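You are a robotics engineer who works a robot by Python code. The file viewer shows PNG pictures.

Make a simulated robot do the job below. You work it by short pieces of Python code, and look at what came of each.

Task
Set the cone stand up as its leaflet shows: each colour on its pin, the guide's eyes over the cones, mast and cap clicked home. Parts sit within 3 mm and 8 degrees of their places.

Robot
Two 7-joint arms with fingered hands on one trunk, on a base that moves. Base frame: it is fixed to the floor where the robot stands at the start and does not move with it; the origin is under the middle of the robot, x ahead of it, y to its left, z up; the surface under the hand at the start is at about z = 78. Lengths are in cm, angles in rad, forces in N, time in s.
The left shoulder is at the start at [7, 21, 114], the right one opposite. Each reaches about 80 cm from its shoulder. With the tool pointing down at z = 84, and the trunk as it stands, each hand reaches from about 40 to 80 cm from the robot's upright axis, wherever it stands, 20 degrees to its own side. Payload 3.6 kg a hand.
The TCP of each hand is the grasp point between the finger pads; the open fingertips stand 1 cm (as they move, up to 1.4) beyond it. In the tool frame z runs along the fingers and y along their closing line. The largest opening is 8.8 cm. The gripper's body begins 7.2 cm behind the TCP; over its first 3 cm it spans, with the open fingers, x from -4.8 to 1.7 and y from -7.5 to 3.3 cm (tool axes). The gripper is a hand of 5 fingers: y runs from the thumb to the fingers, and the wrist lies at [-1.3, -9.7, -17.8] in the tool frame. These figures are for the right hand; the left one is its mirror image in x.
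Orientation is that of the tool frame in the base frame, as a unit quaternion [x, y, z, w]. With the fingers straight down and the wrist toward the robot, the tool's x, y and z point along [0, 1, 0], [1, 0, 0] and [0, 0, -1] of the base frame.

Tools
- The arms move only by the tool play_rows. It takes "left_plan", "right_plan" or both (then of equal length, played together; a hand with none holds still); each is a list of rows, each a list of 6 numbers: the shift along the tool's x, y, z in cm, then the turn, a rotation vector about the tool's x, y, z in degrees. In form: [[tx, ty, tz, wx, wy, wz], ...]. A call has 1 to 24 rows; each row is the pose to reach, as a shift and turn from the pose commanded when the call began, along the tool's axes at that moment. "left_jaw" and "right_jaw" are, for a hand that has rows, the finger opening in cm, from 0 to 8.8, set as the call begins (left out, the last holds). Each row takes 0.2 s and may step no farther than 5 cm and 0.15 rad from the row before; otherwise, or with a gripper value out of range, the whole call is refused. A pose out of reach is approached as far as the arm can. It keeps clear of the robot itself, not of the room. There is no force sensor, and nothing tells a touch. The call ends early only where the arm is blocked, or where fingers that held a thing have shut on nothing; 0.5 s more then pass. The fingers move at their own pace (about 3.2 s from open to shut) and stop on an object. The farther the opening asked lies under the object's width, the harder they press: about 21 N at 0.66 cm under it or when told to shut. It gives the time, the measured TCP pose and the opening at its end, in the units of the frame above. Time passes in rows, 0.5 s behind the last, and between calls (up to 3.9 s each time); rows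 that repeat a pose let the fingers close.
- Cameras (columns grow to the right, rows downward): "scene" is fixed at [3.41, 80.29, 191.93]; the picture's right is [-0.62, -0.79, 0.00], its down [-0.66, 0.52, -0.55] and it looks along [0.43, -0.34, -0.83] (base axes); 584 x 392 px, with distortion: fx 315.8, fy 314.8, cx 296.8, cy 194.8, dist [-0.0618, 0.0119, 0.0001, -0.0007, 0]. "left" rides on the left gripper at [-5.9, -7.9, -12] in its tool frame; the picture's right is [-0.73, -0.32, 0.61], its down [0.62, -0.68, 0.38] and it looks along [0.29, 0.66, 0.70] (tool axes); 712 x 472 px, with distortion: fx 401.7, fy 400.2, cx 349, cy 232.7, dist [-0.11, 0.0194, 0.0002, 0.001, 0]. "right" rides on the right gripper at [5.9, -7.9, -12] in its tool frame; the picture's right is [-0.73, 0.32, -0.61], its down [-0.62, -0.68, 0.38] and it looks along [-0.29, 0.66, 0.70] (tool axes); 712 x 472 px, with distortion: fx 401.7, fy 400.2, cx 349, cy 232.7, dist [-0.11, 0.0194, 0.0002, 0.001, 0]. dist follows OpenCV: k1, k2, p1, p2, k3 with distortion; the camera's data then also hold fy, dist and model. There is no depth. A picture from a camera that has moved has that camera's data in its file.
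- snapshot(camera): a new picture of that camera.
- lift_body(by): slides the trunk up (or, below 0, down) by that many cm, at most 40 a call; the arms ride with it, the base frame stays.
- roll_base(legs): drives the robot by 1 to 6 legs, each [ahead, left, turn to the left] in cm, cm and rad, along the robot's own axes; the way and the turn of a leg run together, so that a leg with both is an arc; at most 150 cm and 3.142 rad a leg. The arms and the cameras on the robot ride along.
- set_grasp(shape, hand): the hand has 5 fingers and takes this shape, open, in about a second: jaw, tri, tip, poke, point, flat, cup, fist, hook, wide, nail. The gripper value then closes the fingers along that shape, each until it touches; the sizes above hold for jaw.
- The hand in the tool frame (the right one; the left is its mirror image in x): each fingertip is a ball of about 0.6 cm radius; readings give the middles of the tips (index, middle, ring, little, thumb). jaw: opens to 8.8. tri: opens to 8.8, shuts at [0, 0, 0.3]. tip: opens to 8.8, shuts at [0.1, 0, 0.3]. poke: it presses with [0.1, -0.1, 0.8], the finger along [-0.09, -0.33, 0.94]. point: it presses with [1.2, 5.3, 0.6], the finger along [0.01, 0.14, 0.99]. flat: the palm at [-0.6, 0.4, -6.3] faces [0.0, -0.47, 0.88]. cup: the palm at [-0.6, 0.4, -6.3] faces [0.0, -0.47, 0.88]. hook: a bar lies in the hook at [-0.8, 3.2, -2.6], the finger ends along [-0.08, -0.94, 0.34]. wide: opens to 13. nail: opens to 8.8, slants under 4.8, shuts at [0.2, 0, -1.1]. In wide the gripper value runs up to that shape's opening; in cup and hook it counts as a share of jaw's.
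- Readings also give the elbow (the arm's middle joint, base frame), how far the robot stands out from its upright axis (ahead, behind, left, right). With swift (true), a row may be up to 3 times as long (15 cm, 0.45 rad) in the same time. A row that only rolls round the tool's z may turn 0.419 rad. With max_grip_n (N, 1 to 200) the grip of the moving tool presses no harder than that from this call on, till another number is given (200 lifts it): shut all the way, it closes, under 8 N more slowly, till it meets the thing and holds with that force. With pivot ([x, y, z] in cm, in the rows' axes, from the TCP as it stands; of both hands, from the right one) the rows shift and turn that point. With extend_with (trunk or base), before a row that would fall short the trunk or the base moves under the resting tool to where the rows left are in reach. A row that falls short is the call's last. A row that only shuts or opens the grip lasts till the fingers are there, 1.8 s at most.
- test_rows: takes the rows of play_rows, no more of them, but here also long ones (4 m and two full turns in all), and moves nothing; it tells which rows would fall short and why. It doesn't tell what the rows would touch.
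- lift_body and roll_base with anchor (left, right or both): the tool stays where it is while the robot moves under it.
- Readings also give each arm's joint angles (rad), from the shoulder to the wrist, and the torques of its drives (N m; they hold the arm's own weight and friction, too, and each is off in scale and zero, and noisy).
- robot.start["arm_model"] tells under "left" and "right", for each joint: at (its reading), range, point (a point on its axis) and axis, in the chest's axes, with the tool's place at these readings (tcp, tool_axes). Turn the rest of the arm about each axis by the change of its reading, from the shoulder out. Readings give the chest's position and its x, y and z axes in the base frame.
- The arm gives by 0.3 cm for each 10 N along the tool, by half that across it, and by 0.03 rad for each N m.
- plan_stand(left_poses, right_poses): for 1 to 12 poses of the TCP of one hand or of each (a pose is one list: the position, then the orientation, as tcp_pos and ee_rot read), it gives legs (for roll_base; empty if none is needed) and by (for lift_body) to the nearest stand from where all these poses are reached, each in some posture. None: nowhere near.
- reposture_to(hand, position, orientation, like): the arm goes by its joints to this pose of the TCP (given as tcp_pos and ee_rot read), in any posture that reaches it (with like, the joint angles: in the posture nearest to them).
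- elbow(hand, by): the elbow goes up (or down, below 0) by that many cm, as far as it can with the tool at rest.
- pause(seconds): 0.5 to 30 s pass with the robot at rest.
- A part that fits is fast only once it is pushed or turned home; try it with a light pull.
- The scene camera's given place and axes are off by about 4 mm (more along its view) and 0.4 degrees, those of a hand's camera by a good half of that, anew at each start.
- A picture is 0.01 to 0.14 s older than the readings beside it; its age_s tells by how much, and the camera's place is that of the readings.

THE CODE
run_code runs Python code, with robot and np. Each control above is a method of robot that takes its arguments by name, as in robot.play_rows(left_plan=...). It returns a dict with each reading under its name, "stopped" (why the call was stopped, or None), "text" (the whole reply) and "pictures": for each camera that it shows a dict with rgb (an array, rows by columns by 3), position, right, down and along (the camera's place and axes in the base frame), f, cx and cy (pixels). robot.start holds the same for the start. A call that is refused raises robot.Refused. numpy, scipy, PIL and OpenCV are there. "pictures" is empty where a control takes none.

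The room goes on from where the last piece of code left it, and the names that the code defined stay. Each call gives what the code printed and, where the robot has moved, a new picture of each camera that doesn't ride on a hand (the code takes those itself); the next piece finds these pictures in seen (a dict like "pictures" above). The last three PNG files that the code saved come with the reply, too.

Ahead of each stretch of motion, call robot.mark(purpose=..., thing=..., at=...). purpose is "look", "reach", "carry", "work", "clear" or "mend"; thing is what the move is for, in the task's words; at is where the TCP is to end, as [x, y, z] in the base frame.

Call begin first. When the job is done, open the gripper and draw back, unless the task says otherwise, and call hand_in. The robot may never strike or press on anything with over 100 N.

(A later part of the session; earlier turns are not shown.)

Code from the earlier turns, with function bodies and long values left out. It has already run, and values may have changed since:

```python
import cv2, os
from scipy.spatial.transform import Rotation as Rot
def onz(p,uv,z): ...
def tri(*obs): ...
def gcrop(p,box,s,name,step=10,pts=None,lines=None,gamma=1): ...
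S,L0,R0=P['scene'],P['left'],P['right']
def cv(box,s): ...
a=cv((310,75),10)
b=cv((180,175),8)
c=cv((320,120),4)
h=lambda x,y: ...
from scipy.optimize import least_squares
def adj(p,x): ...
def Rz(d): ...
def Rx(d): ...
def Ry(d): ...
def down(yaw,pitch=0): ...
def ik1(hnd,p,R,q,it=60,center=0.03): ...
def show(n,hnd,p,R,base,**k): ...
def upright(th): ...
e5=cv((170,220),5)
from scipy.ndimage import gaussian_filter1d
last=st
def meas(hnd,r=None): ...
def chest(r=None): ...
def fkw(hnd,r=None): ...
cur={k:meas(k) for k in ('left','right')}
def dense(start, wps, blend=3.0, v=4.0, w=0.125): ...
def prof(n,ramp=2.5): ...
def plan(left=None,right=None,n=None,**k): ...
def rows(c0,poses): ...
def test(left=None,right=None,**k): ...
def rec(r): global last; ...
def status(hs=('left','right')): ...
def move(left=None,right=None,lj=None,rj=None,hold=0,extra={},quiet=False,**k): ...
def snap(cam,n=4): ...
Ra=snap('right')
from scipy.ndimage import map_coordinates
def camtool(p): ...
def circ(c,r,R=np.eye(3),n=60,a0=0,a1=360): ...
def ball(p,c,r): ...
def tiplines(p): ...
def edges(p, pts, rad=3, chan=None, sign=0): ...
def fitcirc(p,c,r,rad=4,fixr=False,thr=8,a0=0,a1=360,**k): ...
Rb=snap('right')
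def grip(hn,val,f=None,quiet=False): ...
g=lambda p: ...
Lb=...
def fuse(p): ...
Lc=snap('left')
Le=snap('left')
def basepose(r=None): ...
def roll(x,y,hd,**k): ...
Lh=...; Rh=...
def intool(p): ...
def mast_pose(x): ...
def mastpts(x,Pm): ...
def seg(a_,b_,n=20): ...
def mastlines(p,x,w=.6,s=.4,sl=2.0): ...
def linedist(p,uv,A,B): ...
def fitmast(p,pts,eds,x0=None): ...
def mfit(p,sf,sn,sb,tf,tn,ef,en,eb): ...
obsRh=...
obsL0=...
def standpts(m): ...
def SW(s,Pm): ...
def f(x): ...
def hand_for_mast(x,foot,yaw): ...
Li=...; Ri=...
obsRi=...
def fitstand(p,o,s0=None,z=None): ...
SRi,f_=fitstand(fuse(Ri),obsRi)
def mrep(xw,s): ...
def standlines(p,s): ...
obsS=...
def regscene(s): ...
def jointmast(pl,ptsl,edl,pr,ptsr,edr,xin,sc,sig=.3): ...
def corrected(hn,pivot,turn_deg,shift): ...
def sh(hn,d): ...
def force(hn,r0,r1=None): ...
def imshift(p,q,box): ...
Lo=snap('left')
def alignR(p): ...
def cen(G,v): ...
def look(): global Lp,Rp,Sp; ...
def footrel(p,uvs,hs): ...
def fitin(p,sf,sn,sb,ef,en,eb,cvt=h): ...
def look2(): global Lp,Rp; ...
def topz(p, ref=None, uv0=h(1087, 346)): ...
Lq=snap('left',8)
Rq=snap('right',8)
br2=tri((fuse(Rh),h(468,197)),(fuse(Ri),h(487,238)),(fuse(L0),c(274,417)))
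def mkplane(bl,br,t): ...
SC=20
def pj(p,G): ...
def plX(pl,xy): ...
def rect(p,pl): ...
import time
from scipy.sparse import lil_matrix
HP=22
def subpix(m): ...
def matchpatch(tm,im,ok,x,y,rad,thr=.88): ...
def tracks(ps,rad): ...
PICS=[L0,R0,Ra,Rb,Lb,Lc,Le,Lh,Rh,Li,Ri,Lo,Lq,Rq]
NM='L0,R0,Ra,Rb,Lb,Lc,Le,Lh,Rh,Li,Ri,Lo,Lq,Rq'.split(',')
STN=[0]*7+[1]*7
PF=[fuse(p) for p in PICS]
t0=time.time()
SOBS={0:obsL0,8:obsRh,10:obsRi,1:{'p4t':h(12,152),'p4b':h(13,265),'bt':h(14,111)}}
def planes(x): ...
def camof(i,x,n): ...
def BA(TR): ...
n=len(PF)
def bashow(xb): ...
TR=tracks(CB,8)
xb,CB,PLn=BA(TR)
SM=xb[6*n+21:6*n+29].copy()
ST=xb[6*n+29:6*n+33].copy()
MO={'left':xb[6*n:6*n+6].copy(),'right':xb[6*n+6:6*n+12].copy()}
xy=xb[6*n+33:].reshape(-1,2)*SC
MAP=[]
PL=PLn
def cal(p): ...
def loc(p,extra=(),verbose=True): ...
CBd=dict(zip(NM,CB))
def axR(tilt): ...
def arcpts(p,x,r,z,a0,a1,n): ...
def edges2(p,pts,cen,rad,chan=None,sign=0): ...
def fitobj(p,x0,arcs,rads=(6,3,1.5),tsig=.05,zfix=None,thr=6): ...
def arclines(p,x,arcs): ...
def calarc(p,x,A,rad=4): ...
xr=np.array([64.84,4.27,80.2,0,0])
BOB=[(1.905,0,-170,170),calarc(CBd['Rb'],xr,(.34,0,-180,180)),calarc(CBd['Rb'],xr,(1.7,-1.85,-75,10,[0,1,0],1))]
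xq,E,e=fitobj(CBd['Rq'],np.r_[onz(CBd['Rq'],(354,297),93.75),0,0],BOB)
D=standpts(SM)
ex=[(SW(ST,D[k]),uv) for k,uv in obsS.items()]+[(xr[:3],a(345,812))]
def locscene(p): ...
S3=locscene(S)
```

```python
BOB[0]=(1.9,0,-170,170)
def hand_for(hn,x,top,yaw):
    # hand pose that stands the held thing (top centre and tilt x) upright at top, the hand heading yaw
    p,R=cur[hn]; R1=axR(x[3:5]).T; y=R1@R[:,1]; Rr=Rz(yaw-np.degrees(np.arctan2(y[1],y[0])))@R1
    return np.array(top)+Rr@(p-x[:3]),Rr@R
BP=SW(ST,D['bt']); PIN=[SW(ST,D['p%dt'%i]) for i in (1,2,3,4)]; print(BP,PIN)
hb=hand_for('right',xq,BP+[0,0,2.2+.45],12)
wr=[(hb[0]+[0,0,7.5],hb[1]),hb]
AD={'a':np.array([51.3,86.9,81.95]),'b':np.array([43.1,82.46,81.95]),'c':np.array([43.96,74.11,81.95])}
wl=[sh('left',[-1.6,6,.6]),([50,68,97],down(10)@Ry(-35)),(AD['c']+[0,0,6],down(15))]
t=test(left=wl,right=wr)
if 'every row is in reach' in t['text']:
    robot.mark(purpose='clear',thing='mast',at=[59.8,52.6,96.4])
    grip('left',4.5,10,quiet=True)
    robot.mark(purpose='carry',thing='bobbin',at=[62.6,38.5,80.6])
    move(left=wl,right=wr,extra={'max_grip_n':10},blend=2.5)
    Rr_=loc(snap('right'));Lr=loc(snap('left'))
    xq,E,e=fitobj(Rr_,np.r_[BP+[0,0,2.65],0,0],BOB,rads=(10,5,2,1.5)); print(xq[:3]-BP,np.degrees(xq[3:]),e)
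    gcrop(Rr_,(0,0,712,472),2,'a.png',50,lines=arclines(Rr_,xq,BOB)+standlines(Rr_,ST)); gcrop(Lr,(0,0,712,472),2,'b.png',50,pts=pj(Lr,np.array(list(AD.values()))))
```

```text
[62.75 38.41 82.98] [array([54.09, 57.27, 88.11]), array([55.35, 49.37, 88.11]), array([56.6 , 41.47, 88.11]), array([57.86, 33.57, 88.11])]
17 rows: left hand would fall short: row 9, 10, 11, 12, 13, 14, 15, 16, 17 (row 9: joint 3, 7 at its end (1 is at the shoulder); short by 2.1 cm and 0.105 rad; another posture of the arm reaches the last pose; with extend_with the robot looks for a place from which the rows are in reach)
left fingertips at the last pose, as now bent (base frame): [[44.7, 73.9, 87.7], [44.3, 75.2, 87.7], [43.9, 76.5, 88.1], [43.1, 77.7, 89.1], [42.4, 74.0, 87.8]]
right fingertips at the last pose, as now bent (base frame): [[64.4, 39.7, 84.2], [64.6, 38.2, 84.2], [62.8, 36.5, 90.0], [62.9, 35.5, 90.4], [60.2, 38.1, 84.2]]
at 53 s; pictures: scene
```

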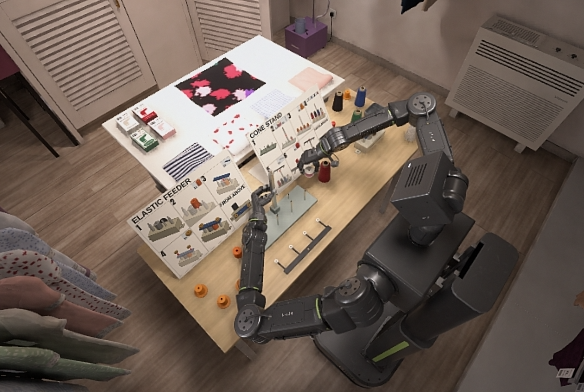

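```python
def sim(hn,wps,**k):
    pl=plan(**{hn:wps},**k)[hn]; o,Rc=chest(); q=np.array(last[hn+'_joint angles'])
    for p,R in pl:
        q,e,pts=ik1(hn,Rc.T@(p-o),Rc.T@R,q,it=14,center=.01)
    return q,e
p0,R0_=cur['left']
C={}
for nm,wl in {'A':[(p0+[-2.5,6,.6],Rz(18)@R0_),([50,62,97],down(15)@Ry(-45)),(AD['c']+[0,0,6],down(10))],
 'B':[(p0+[-3,6,.6],Rz(25)@R0_),([49,62,97],down(15)@Ry(-30)),(AD['c']+[0,0,6],down(10))],
 'C':[(p0+[-3,5,1],Rz(15)@R0_),([52,55,98],down(10)@Ry(-50)),([46,68,95],down(10)@Ry(-10)),(AD['c']+[0,0,6],down(10))]}.items():
    print(nm,sim('left',wl)); test(left=wl,blend=2.5); C[nm]=wl
```

```text
A (array([ 1.03,  1.53, -1.34,  2.24,  0.82, -0.92,  0.99]), np.float64(6.339689341259408e-15))
18 rows: every row is in reach
left fingertips at the last pose, as now bent (base frame): [[44.7, 73.8, 87.7], [44.4, 75.1, 87.7], [44.1, 76.5, 88.1], [43.4, 77.7, 89.1], [42.4, 74.1, 87.8]]
B (array([ 0.66,  1.53, -0.96,  2.25,  0.82, -0.93,  0.98]), np.float64(3.735492689591635e-14))
19 rows: every row is in reach
left fingertips at the last pose, as now bent (base frame): [[44.7, 73.8, 87.7], [44.4, 75.1, 87.7], [44.1, 76.5, 88.1], [43.4, 77.7, 89.1], [42.4, 74.1, 87.8]]
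C (array([ 1.27,  1.54, -1.58,  2.24,  0.82, -0.91,  1.  ]), np.float64(2.762836391029612e-14))
19 rows: every row is in reach
left fingertips at the last pose, as now bent (base frame): [[44.7, 73.8, 87.7], [44.4, 75.1, 87.7], [44.1, 76.5, 88.1], [43.4, 77.7, 89.1], [42.4, 74.1, 87.8]]
at 53 s; pictures: scene
```

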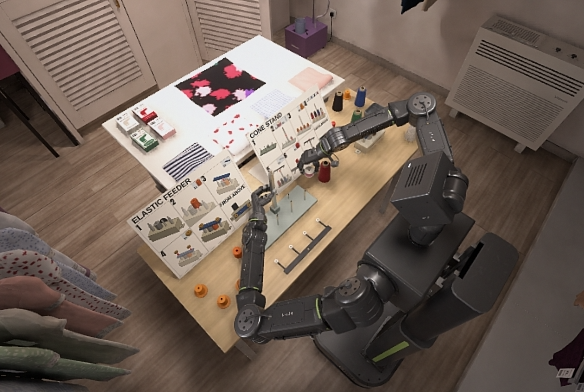

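```python
wl=C['A']
robot.mark(purpose='clear',thing='mast',at=[59,52.6,96.4])
grip('left',4.5,10,quiet=True)
robot.mark(purpose='carry',thing='bobbin',at=[62.6,38.5,80.6])
move(left=wl,right=wr,extra={'max_grip_n':10},blend=2.5)
Rr_=loc(snap('right'));Lr=loc(snap('left'))
xq,E,e=fitobj(Rr_,np.r_[BP+[0,0,2.65],0,0],BOB,rads=(10,5,2,1.5)); print(xq[:3]-BP,np.degrees(xq[3:]),e)
gcrop(Rr_,(0,0,712,472),2,'a.png',50,lines=arclines(Rr_,xq,BOB)+standlines(Rr_,ST)); gcrop(Lr,(0,0,712,472),2,'b.png',50,pts=pj(Lr,np.array(list(AD.values()))))
```

```text
left cmd [43.96 74.11 87.95] meas-cmd [-0.17  0.01  0.06] [-0.31 -0.19  0.46] fk-cmd [-0.51 -0.06  0.15] [-0.23 -0.29  0.53] open 4.45
  q [0.955, 1.545, -1.251, 2.262, 0.819, -0.927, 1.007] tau [5.53, 5.28, 5.64, 1.0, -0.37, 0.15, -0.01] elbow [8.57, 86.79, 112.77]
  tips [[-0.45, 2.8, 0.29], [0.94, 2.88, 0.44], [2.33, 2.83, 0.0], [3.63, 3.04, -0.91], [0.02, -2.92, 0.17]]
right cmd [62.68 38.64 84.3 ] meas-cmd [-0.11 -0.05  0.19] [-0.29 -0.03  0.18] fk-cmd [-0.27 -0.1   0.27] [-0.22 -0.3   0.2 ] open 2.74
  q [1.669, 0.382, -2.068, 1.682, 0.892, -0.991, 1.581] tau [13.62, -0.46, 5.62, -1.15, -0.41, -0.02, 0.04] elbow [46.51, 10.36, 115.3]
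  tips [[0.69, 1.91, 0.35], [-0.79, 1.91, 0.3], [-2.04, -0.43, -5.56], [-3.01, -0.44, -5.96], [0.0, -2.5, 0.32]]
t 59.3 base [6.28, 34.3, 0.15] chest [6.2, 34.4, 113.97]
loc 10 marks, px 0.09 shift [0.03 0.11 0.01] [ 0.03  0.04 -0.01]
loc: no marks
[-0.1   0.32  2.7 ] [-0.62 -0.14] (0.1, 104)
at 59 s; pictures: scene, a.png, b.png
```

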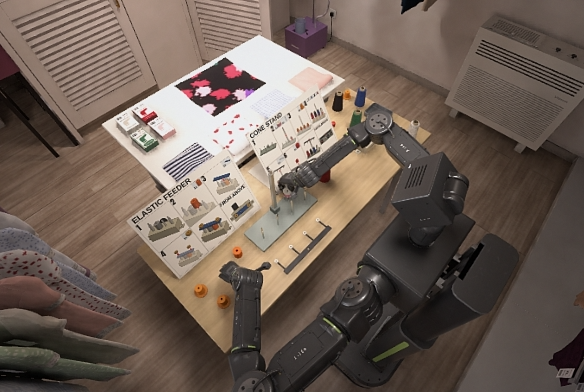

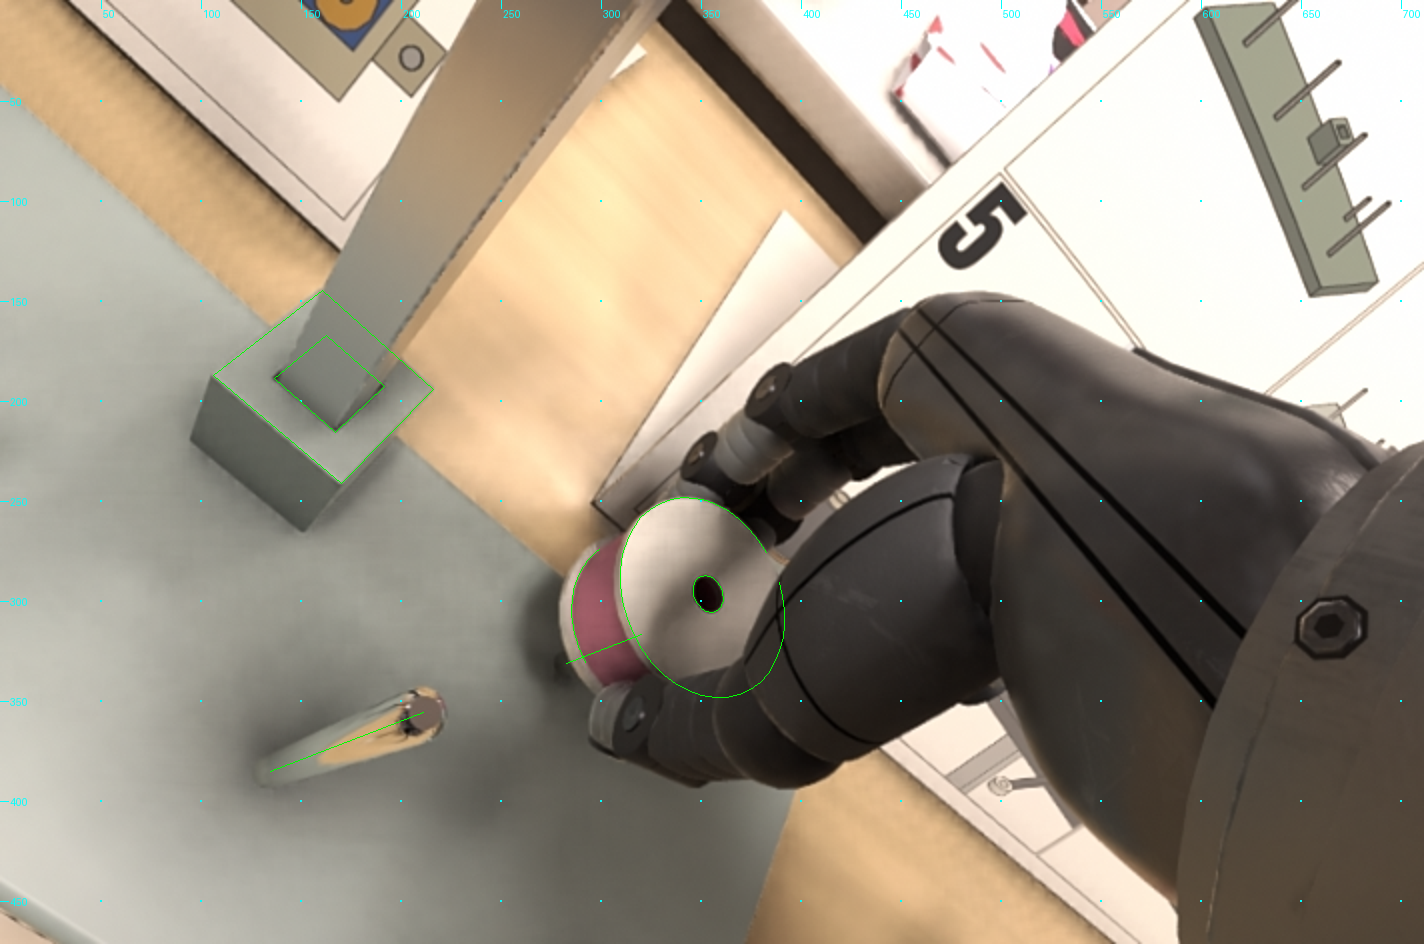

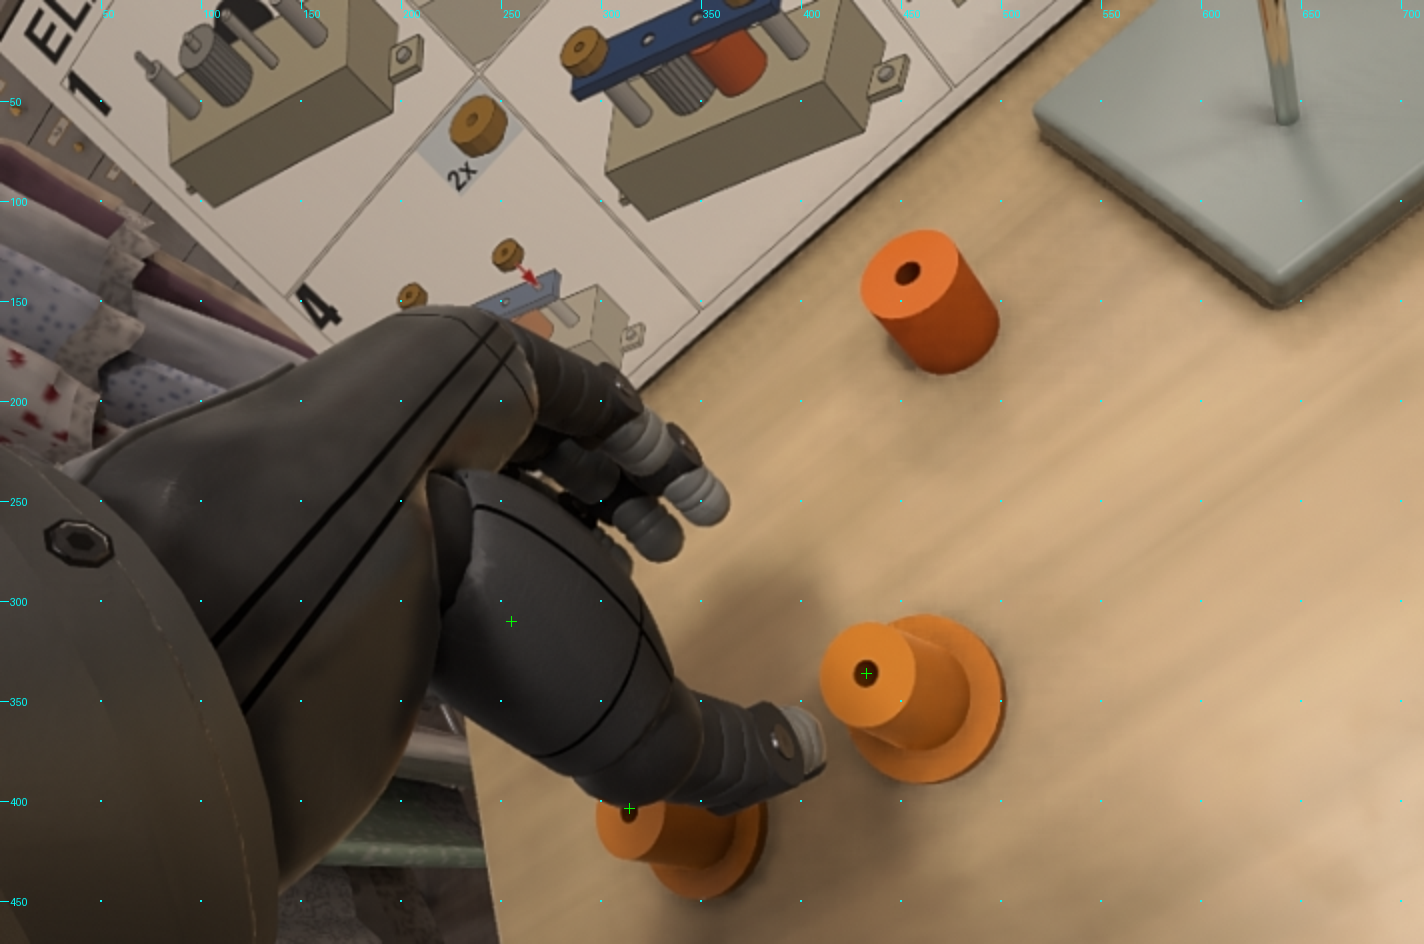

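```python
PIC={}
def held(hn,arcs,x0,target,H,rads=(8,4,2,1.5),tag='',**k):
    p=loc(snap(hn)); PIC[hn]=p
    x,E,e=fitobj(p,x0,arcs,rads=rads,**k); bot=x[:3]-H*axR(x[3:5])[:,2]
    print(tag,'bottom-target',(bot-target).round(3),'tilt',np.degrees(x[3:5]),e); return x,bot-target
bot=xq[:3]-2.2*axR(xq[3:])[:,2]-BP
d=np.array([0,0,.2])-bot; move(right=[sh('right',d)],n=3,quiet=True); xq[:3]+=d
xq,bot=held('right',BOB,xq,BP,2.2); rm=last
if np.linalg.norm(bot[:2])<.15:
    d=np.array([0,0,-.35])-bot; move(right=[sh('right',d*[1,1,0.1]),sh('right',d)],n=4,blend=0,quiet=True); xq[:3]+=d
    xq,bot=held('right',BOB,xq,BP,2.2); print(force('right',rm))
gcrop(PIC['right'],(200,200,450,420),4,'a.png',50,lines=arclines(PIC['right'],xq,BOB)+standlines(PIC['right'],ST))
```

```text
loc 8 marks, px 0.14 shift [ 0.01 -0.    0.07] [-0.05  0.04  0.01]
 bottom-target [-0.02 -0.04  0.19] tilt [-0.64 -0.13] (0.1, 104)
loc 6 marks, px 0.18 shift [-0.    0.04 -0.06] [-0.09  0.04  0.04]
 bottom-target [ 0.03  0.05 -0.35] tilt [-1.11  0.71] (0.1, 107)
[-1.14 -0.23  1.49]
at 62 s; pictures: scene, a.png
```

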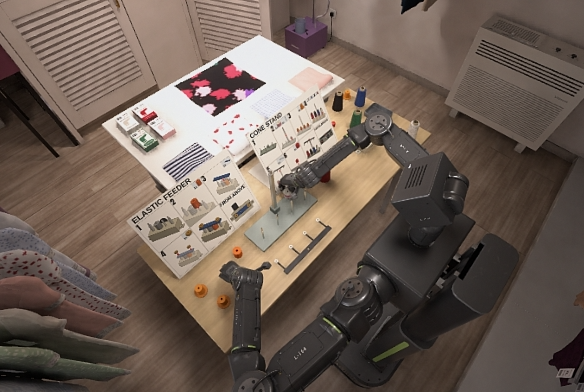

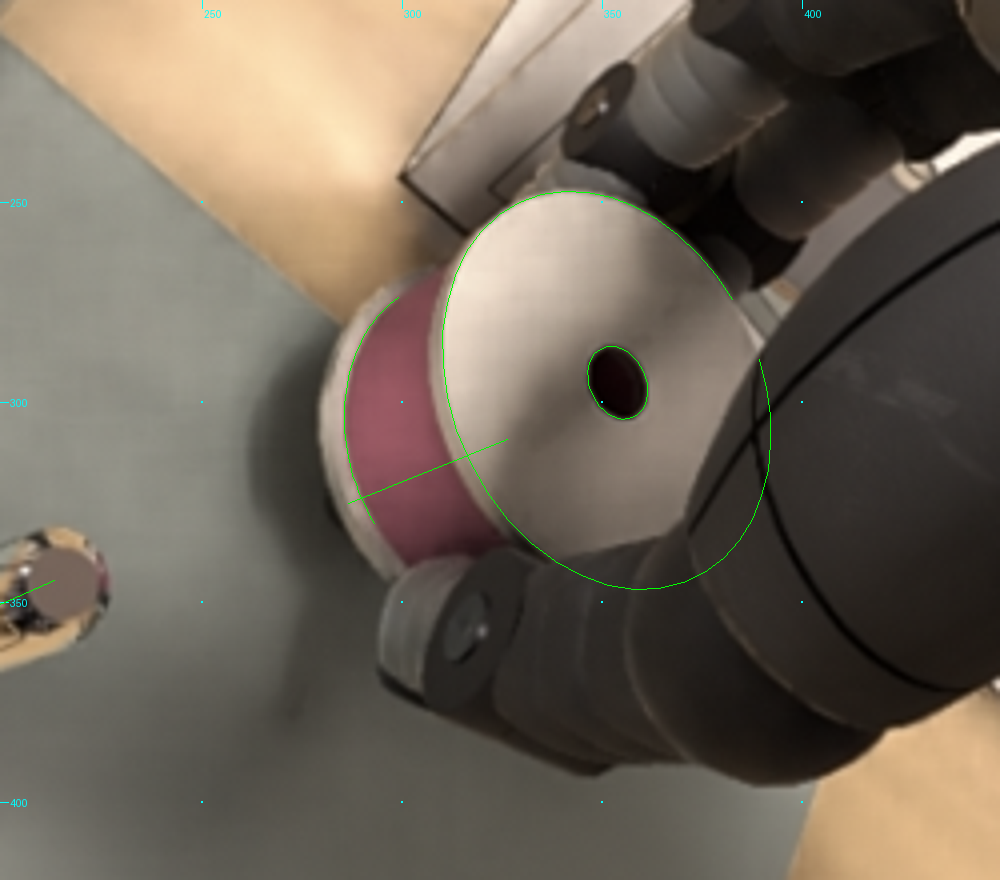

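```python
d=np.array([-.02,-.05,-2.8]); move(right=[sh('right',d)],n=5,quiet=True); xq[:3]+=d
xq,bot=held('right',BOB,xq,BP,2.2); print(force('right',rm))
gcrop(PIC['right'],(200,200,450,420),4,'a.png',50)
Lr=cal(snap('left'))
xa=np.r_[AD['c'],0,0]
c1,r1,_,_=fitcirc(Lr,AD['c'],1.25);c2,r2,_,_=fitcirc(Lr,AD['c'],.35,rad=2.5);print(c1,r1,c2,r2)
for z in (81.7,81.9,82.1): print(z,fitcirc(CBd['L0'],onz(CBd['L0'],h(591,918),z),1.25)[:2],fitcirc(Lr,onz(Lr,h(866,673),z),1.25)[:2])
gcrop(Lr,(400,295,515,400),8,'b.png',20,lines=[pj(Lr,circ(c1,r1)),pj(Lr,circ(c1-[0,0,3.4],2.3))])
```

```text
loc 2 marks, px 0.04 shift [-0.01  0.02 -0.04] [ 0.03  0.02 -0.  ]
 bottom-target [ 0.1  -0.03 -3.19] tilt [-1.07  0.21] (0.24, 68)
[-0.87 -0.76  2.12]
[43.96 74.13 81.95] 1.3404690117748694 [43.97 74.13 81.95] 0.34453933181273105
81.7 (array([43.99, 74.28, 81.7 ]), np.float64(1.3453983457881065)) (array([44.05, 74.23, 81.7 ]), np.float64(1.358463853335423))
81.9 (array([43.91, 74.1 , 81.9 ]), np.float64(1.3401865194606917)) (array([43.98, 74.15, 81.9 ]), np.float64(1.3440618077218378))
82.1 (array([43.84, 73.92, 82.1 ]), np.float64(1.334675058503354)) (array([43.9 , 74.07, 82.1 ]), np.float64(1.3296627247986246))
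at 63 s; pictures: scene, a.png, b.png
```

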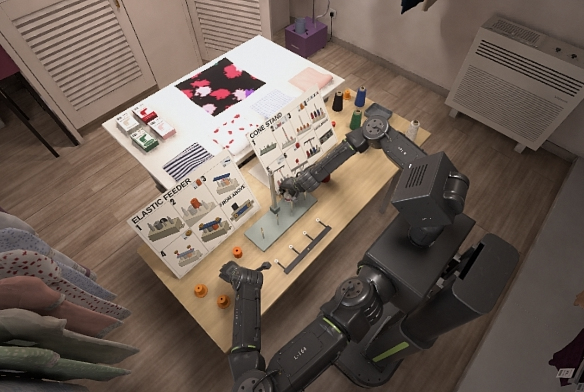

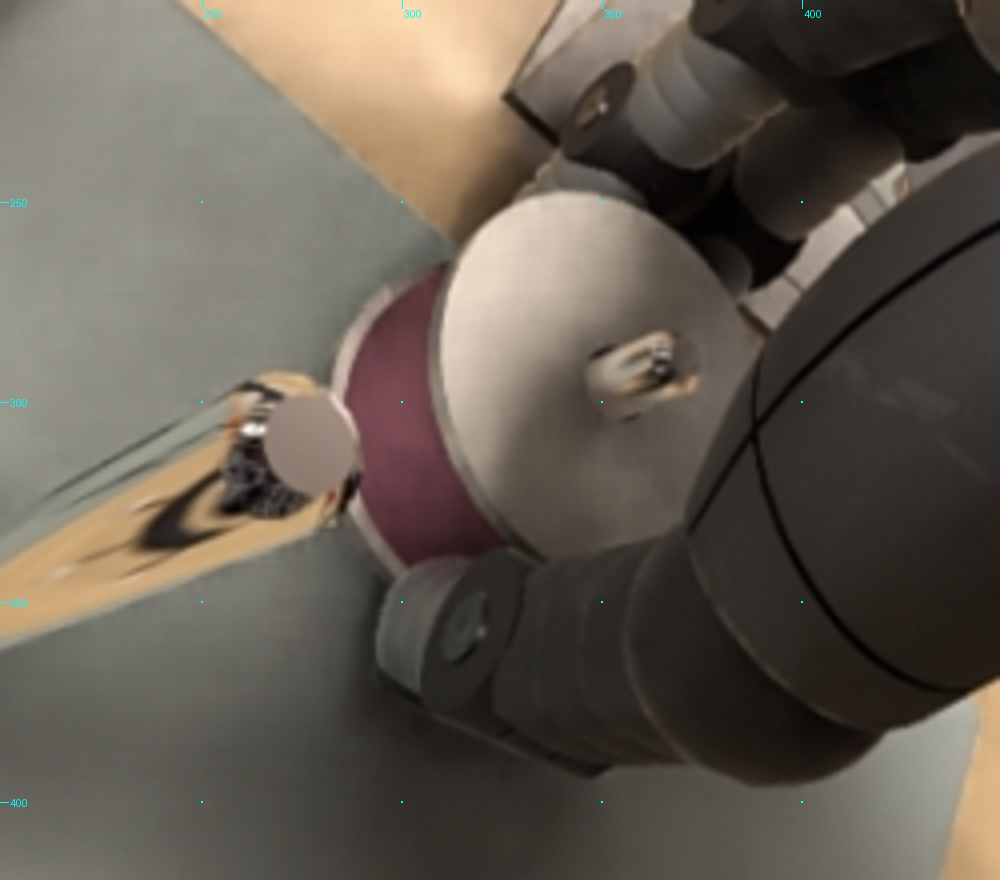

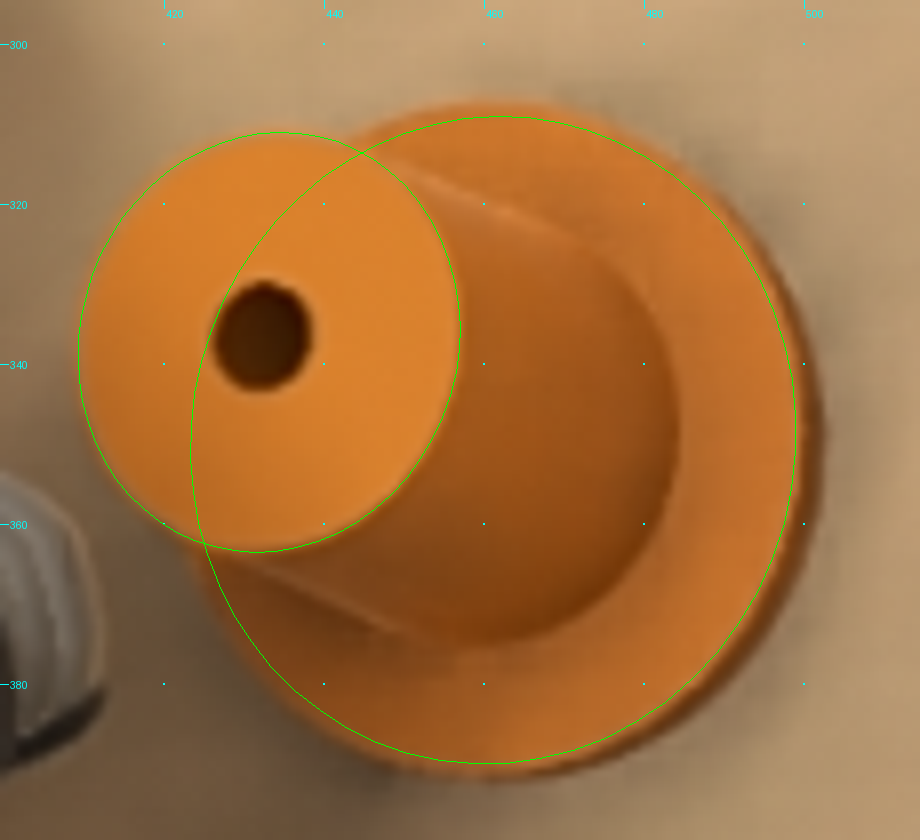

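```python
robot.mark(purpose='clear',thing='bobbin',at=[57,20,98])
grip('right',4.8,quiet=True)
robot.mark(purpose='reach',thing='adapter',at=[44.05,74.13,81.1])
rec(robot.set_grasp(shape='tri',hand='left'))
wr=[sh('right',[0,0,11.5]),([56,21,97],down(50))]; wl=[([44.08,74.13,81.1],down(10))]
t=test(left=wl,right=wr)
if 'every row is in reach' in t['text']:
    move(left=wl,right=wr,lj=4.4,blend=2)
    Ls=cal(snap('left'))
    grip('left',0,8)
    Lt=cal(snap('left')); Rt_=loc(snap('right'))
    gcrop(Ls,(270,220,470,400),5,'a.png',20);gcrop(Lt,(270,220,470,400),5,'b.png',20);gcrop(Rt_,(0,0,712,472),2,'c.png',50,lines=standlines(Rt_,ST))
```

```text
11 rows: every row is in reach
left fingertips at the last pose, as now bent (base frame): [[48.8, 74.3, 81.0], [48.7, 75.7, 80.9], [42.9, 76.1, 85.6], [42.6, 77.1, 85.9], [39.0, 73.2, 81.1]]
right fingertips at the last pose, as now bent (base frame): [[57.3, 23.8, 96.8], [58.5, 22.8, 96.8], [57.2, 19.2, 101.9], [57.9, 18.5, 102.4], [54.0, 18.6, 96.9]]
left cmd [44.08 74.13 81.1 ] meas-cmd [-0.25 -0.15  0.17] [-0.31 -0.19  0.46] fk-cmd [-0.31 -0.3   0.42] [-0.09 -0.34  0.47] open 4.35
  q [0.833, 1.456, -1.332, 2.162, 0.588, -0.822, 1.134] tau [4.95, 6.28, 5.08, 1.4, -0.36, 0.11, 0.02] elbow [10.0, 86.54, 110.15]
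  tips [[-0.69, 2.75, 0.32], [0.76, 2.81, 0.33], [2.08, -0.56, -4.64], [3.09, -0.64, -5.2], [0.02, -2.92, 0.29]]
right cmd [56. 21. 97.] meas-cmd [ 0.05 -0.11  0.22] [ 0.11 -0.04  0.38] fk-cmd [-0.03 -0.22  0.4 ] [ 0.29 -0.23  0.27] open 4.9
  q [2.063, 1.18, -2.108, 2.115, 1.553, -0.771, 0.218] tau [8.1, -3.59, 6.06, -1.13, 0.01, 0.34, 0.06] elbow [33.34, -10.68, 119.4]
  tips [[0.78, 3.01, 0.44], [-0.71, 2.95, 0.43], [-2.11, -0.6, -4.71], [-2.99, -0.74, -5.26], [0.02, -3.15, 0.28]]
t 68.3 base [6.28, 34.3, 0.15] chest [6.3, 34.23, 114.11]
left cmd [44.08 74.13 81.1 ] meas-cmd [-0.15 -0.12  0.03] [-0.31 -0.19  0.39] fk-cmd [-0.34 -0.32  0.36] [-0.19 -0.32  0.43] open 2.04
  q [0.831, 1.456, -1.332, 2.161, 0.588, -0.819, 1.134] tau [5.32, 7.12, 4.87, 1.2, -0.19, 0.07, -0.07] elbow [10.0, 86.54, 110.15]
  tips [[-0.71, 1.4, 0.27], [0.73, 1.66, 0.3], [2.08, -0.38, -5.38], [3.0, -0.46, -5.98], [-0.01, -1.8, 0.34]]
t 71.2 base [6.28, 34.3, 0.15] chest [6.29, 34.22, 114.11]
loc 33 marks, px 0.06 shift [ 0.06 -0.1  -0.01] [ 0.02 -0.04 -0.08]
at 71 s; pictures: scene, a.png, b.png, c.png
```

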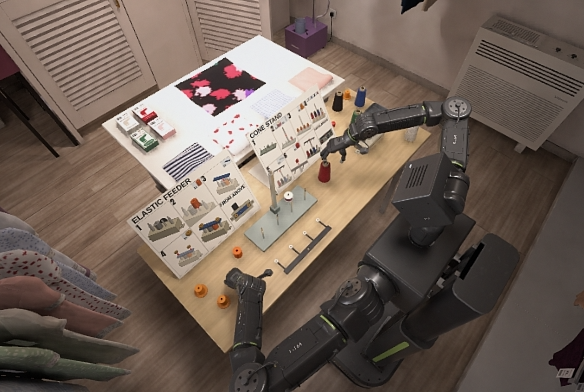

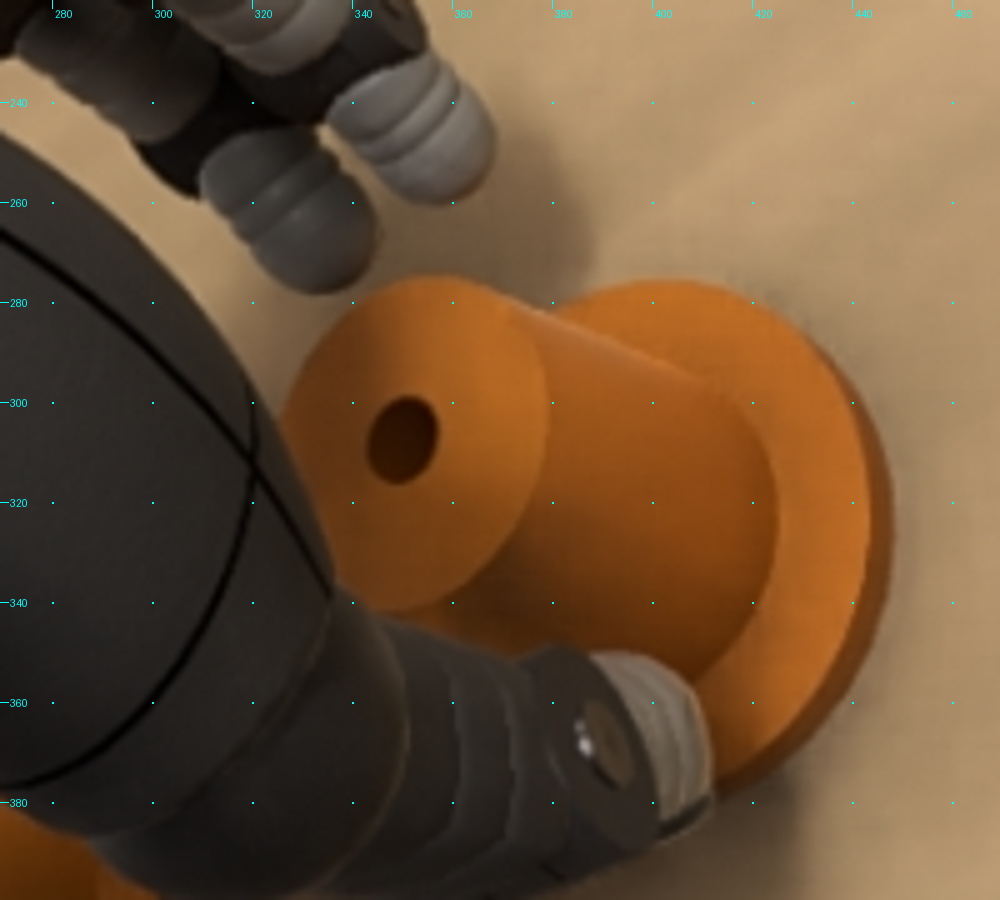

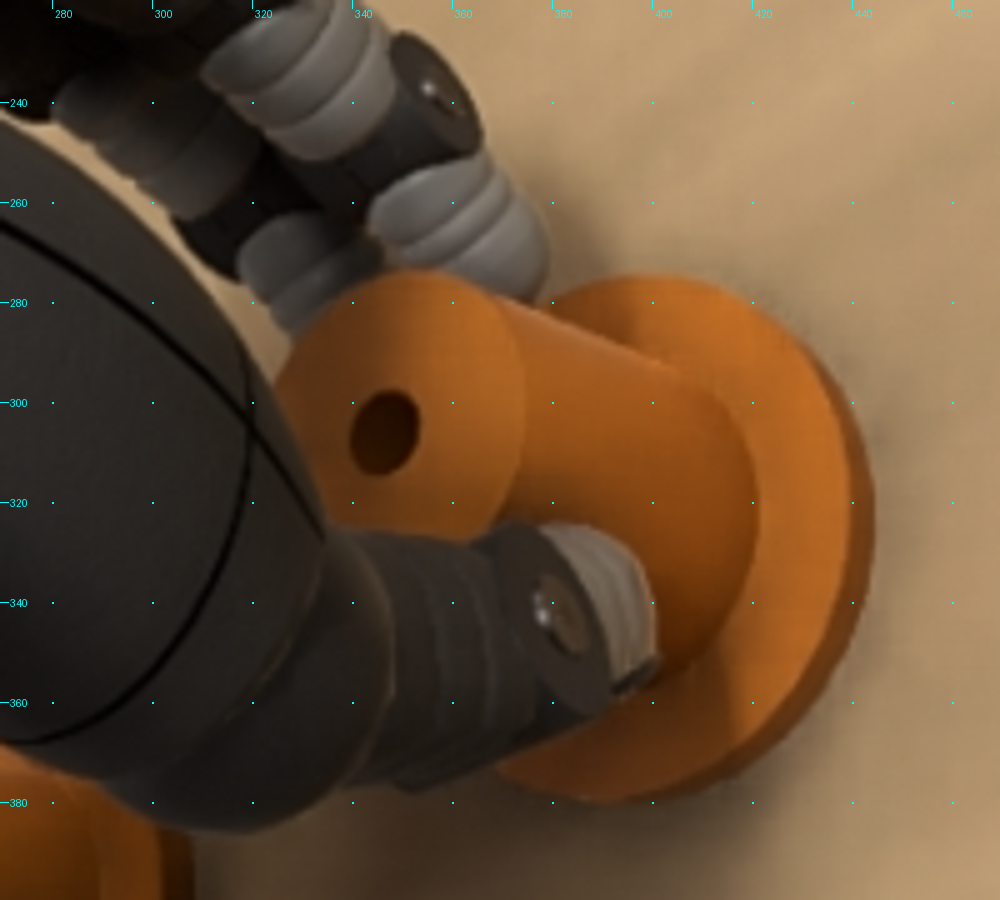

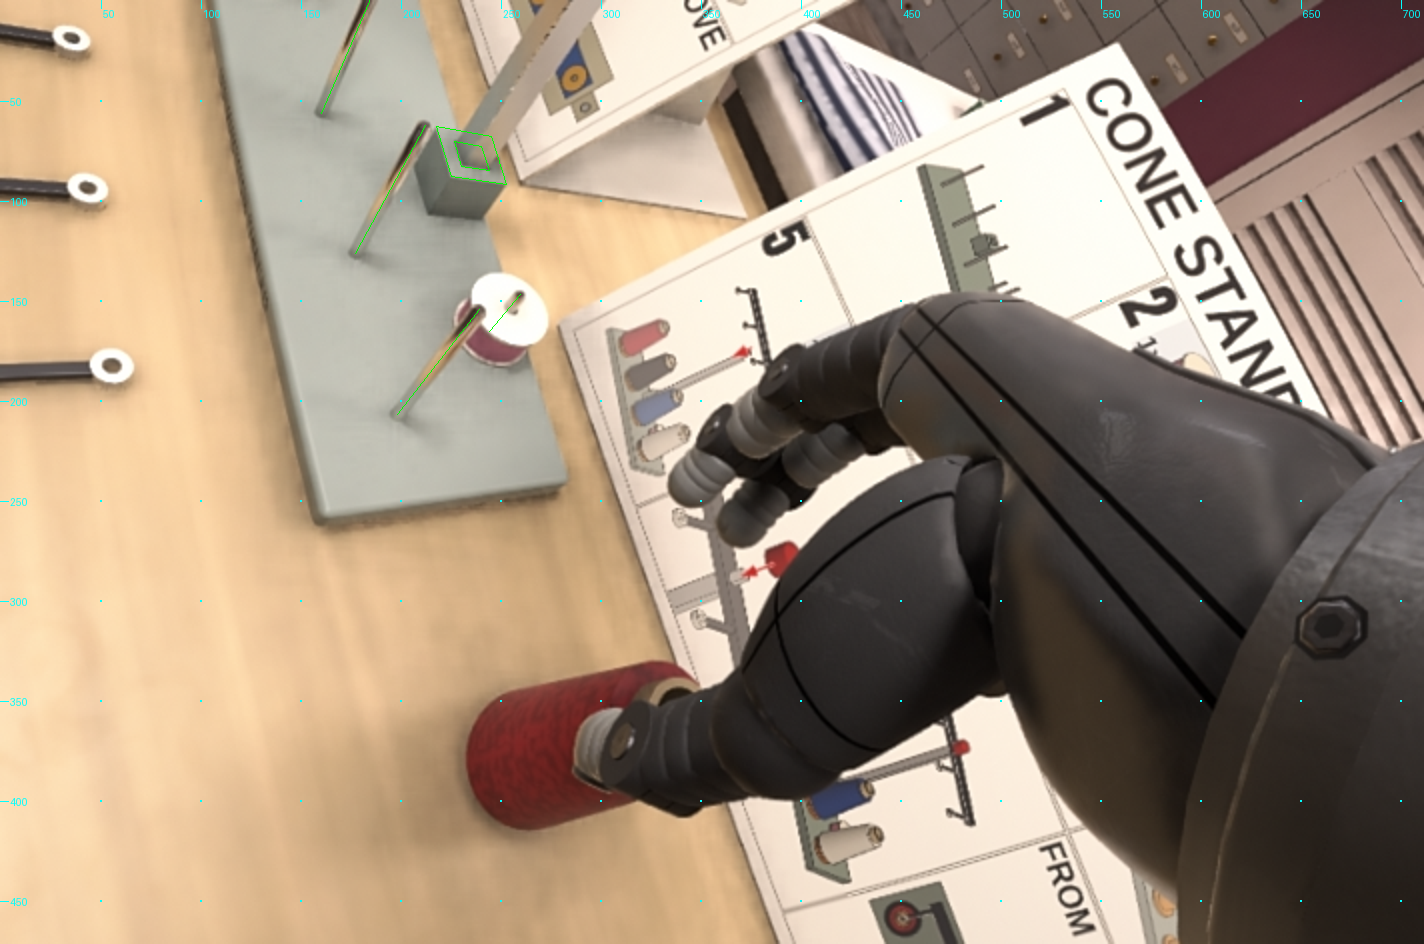

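```python
for z in (81.85,81.95,82.05): print(z,fitcirc(Ls,onz(Ls,(350,307.5),z),1.34,thr=4)[:2],fitcirc(Lr,onz(Lr,h(866,673),z),1.34)[:2])
for p,uv in ((Lr,h(866,673)),(Ls,(350,307.5))):
    x,E,e=fitobj(p,np.r_[onz(p,uv,81.95),0,0],[(1.34,0,-180,180),(.345,0,-180,180)],tsig=1e-4,thr=3); print(x,e)
    print(calarc(p,x,(2.4,-3.4,-70,70,[1,1,0],-1),3),calarc(p,x,(2.4,-3.9,-70,70,[0,0,1],1),3),calarc(p,x,(2.4,-3.4,-120,120,[1,0,-1],-1),3),calarc(p,x,(1.55,-3.4,-60,70,[1,0,0],1),3))
```

```text
81.85 (array([43.9 , 74.19, 81.85]), np.float64(1.3365969579931294)) (array([44.  , 74.17, 81.85]), np.float64(1.3476303896572261))
81.95 (array([43.84, 74.13, 81.95]), np.float64(1.3254923844449935)) (array([43.96, 74.13, 81.95]), np.float64(1.3403495175655362))
82.05 (array([43.78, 74.06, 82.05]), np.float64(1.3142368791486163)) (array([43.92, 74.09, 82.05]), np.float64(1.3334103014277308))
[43.96 74.13 81.96  0.    0.  ] (0.08, 118)
(2.35, -3.377, -70, 70, [1, 1, 0], -1) (2.402, -3.677, -70, 70, [0, 0, 1], 1) (2.382, -3.308, -120, 120, [1, 0, -1], -1) (1.531, -3.287, -60, 70, [1, 0, 0], 1)
[43.87 74.18 81.89  0.   -0.  ] (0.1, 103)
(2.352, -3.33, -70, 70, [1, 1, 0], -1) (2.373, -3.769, -70, 70, [0, 0, 1], 1) (2.377, -3.282, -120, 120, [1, 0, -1], -1) (1.534, -3.275, -60, 70, [1, 0, 0], 1)
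at 71 s; pictures: none, as the robot has not moved
```

```python
ADP=[(1.34,0,-180,180),(.345,0,-180,180),(2.352,-3.33,-70,70,[1,1,0],-1),(2.373,-3.77,-70,70,[0,0,1],1),(2.377,-3.29,85,125,[1,0,-1],-1),(2.377,-3.29,-125,-85,[1,0,-1],-1),(1.534,-3.275,-60,60,[1,0,0],1)]
AH=3.8
xa,E,e=fitobj(Lt,np.r_[onz(Lt,(346.5,306),81.9),0,0],ADP,thr=3); print(xa[:3],np.degrees(xa[3:]),e)
def carry_ad(hn,xa,k,yaw,gap=.6,via=None):
    hb=hand_for(hn,xa,PIN[k]+[0,0,AH+gap],yaw); p,R=cur[hn]
    w=[(p+[0,0,7],R),(p*.55+hb[0]*.45,hb[1]),(hb[0]+[0,0,2.5],hb[1]),hb]; w[1][0][2]=hb[0][2]+3
    if via: w=via+w[2:]
    t=test(**{hn:w},blend=2)
    if 'every row is in reach' not in t['text']: return None,None
    robot.mark(purpose='carry',thing='adapter',at=[float(v) for v in hb[0]-[0,0,gap+8.37]])
    c0=cur[hn]; move(**{hn:w},blend=2)
    x,bot=held(hn,ADP,np.r_[PIN[k]+[0,0,AH+gap],0,0],PIN[k],AH,rads=(12,8,4,2,1.5),thr=3)
    return x,bot
xa,bot=carry_ad('left',xa,2,6)
gcrop(PIC['left'],(0,0,712,472),2,'a.png',50,lines=arclines(PIC['left'],xa,ADP)+standlines(PIC['left'],ST))
Rt_=loc(snap('right')); gcrop(Rt_,(140,0,300,140),6,'b.png',50,lines=arclines(Rt_,xa,ADP))
```

```text
[44.   74.36 81.89] [ 0.17 -0.1 ] (0.09, 157)
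14 rows: every row is in reach
left fingertips at the last pose, as now bent (base frame): [[58.1, 40.8, 91.6], [58.3, 42.2, 91.6], [56.0, 43.4, 97.3], [55.8, 44.3, 97.8], [54.9, 41.1, 91.6]]
left cmd [56.66 41.23 91.72] meas-cmd [-0.22 -0.07  0.18] [-0.17  0.04  0.24] fk-cmd [-0.29 -0.11  0.37] [ 0.   -0.18  0.24] open 2.16
  q [1.838, 0.309, -1.998, 1.894, 1.014, -1.182, 1.737] tau [11.39, 0.87, 5.62, -0.74, -0.48, -0.08, -0.07] elbow [37.81, 67.45, 120.83]
  tips [[-0.76, 1.36, 0.13], [0.74, 1.65, 0.3], [2.14, -0.45, -5.45], [3.0, -0.46, -5.98], [-0.03, -1.66, 0.21]]
t 75.0 base [6.28, 34.3, 0.15] chest [6.37, 34.18, 114.08]
loc 20 marks, px 0.09 shift [0.02 0.04 0.08] [-0.02 -0.02  0.07]
 bottom-target [0.14 0.18 0.67] tilt [0.32 0.98] (0.1, 148)
loc 34 marks, px 0.07 shift [ 0.01 -0.18 -0.07] [-0.    0.04 -0.01]
at 75 s; pictures: scene, a.png, b.png
```

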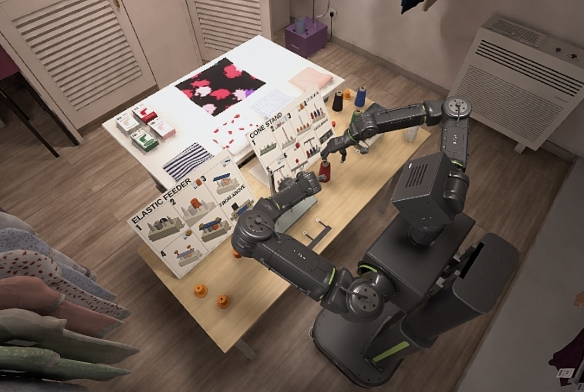

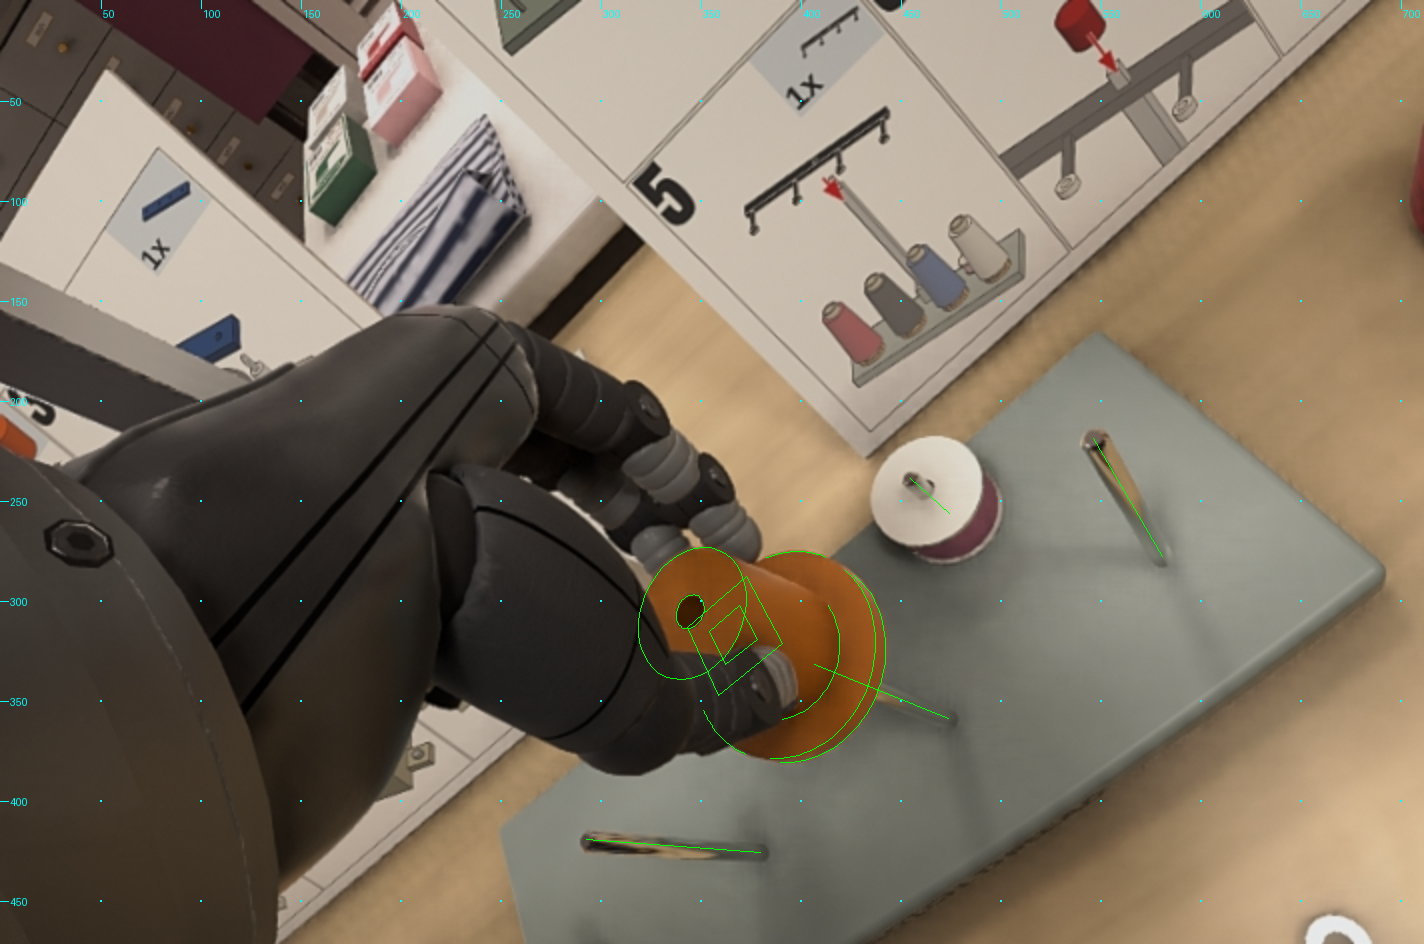

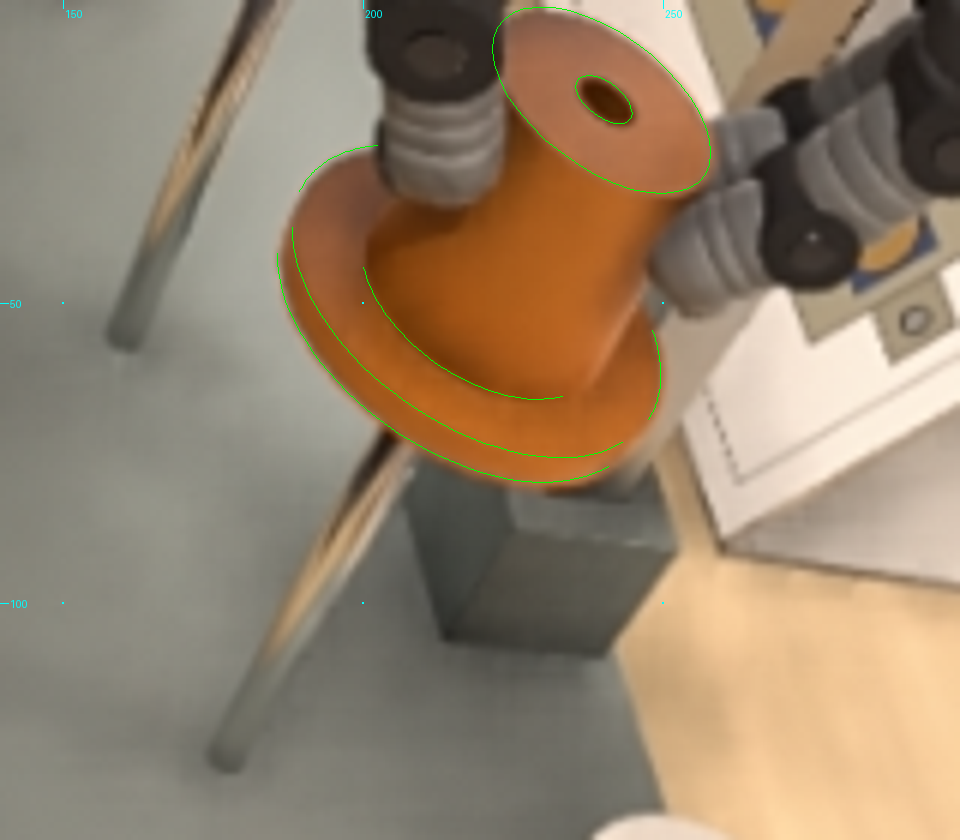

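```python
def adjpose(hn,x,top):
    p,R=cur[hn]; Rr=axR(x[3:5]).T; return np.array(top)+Rr@(p-x[:3]),Rr@R
def seat_ad(hn,xa,k):
    r0=last; P_=PIN[k]
    move(**{hn:[adjpose(hn,xa,P_+[0,0,AH+.3]),adjpose(hn,xa,P_+[0,0,AH-.5])]},n=5,blend=0,quiet=True)
    x,bot=held(hn,ADP,np.r_[P_+[0,0,AH-.5],0,0],P_,AH,thr=3); F=force(hn,r0); print('F',F)
    if bot[2]>-.3 or F[2]<-3.5: print('not in'); return x,False
    move(**{hn:[adjpose(hn,np.r_[x[:3],0,0],P_+[0,0,AH-SM[4]+.06])]},v=1.7,quiet=True)
    x,bot=held(hn,[ADP[0]]+ADP[2:],np.r_[P_+[0,0,AH-SM[4]],0,0],P_-[0,0,SM[4]],AH,thr=3); print('F',force(hn,r0)); return x,abs(bot[2])<.3
xa,ok=seat_ad('left',xa,2)
gcrop(PIC['left'],(250,200,490,420),4,'a.png',50,lines=arclines(PIC['left'],xa,ADP))
Rt_=loc(snap('right')); gcrop(Rt_,(120,0,320,180),5,'b.png',50)
```

```text
loc 20 marks, px 0.09 shift [-0.04 -0.07  0.03] [-0.04  0.04 -0.07]
 bottom-target [ 0.11  0.08 -0.01] tilt [ 5.2  -5.15] (0.36, 43)
F [-0.47 -0.16 -6.62]
not in
loc 32 marks, px 0.06 shift [ 0.01 -0.18 -0.06] [-0.01  0.05 -0.01]
at 76 s; pictures: scene, a.png, b.png
```

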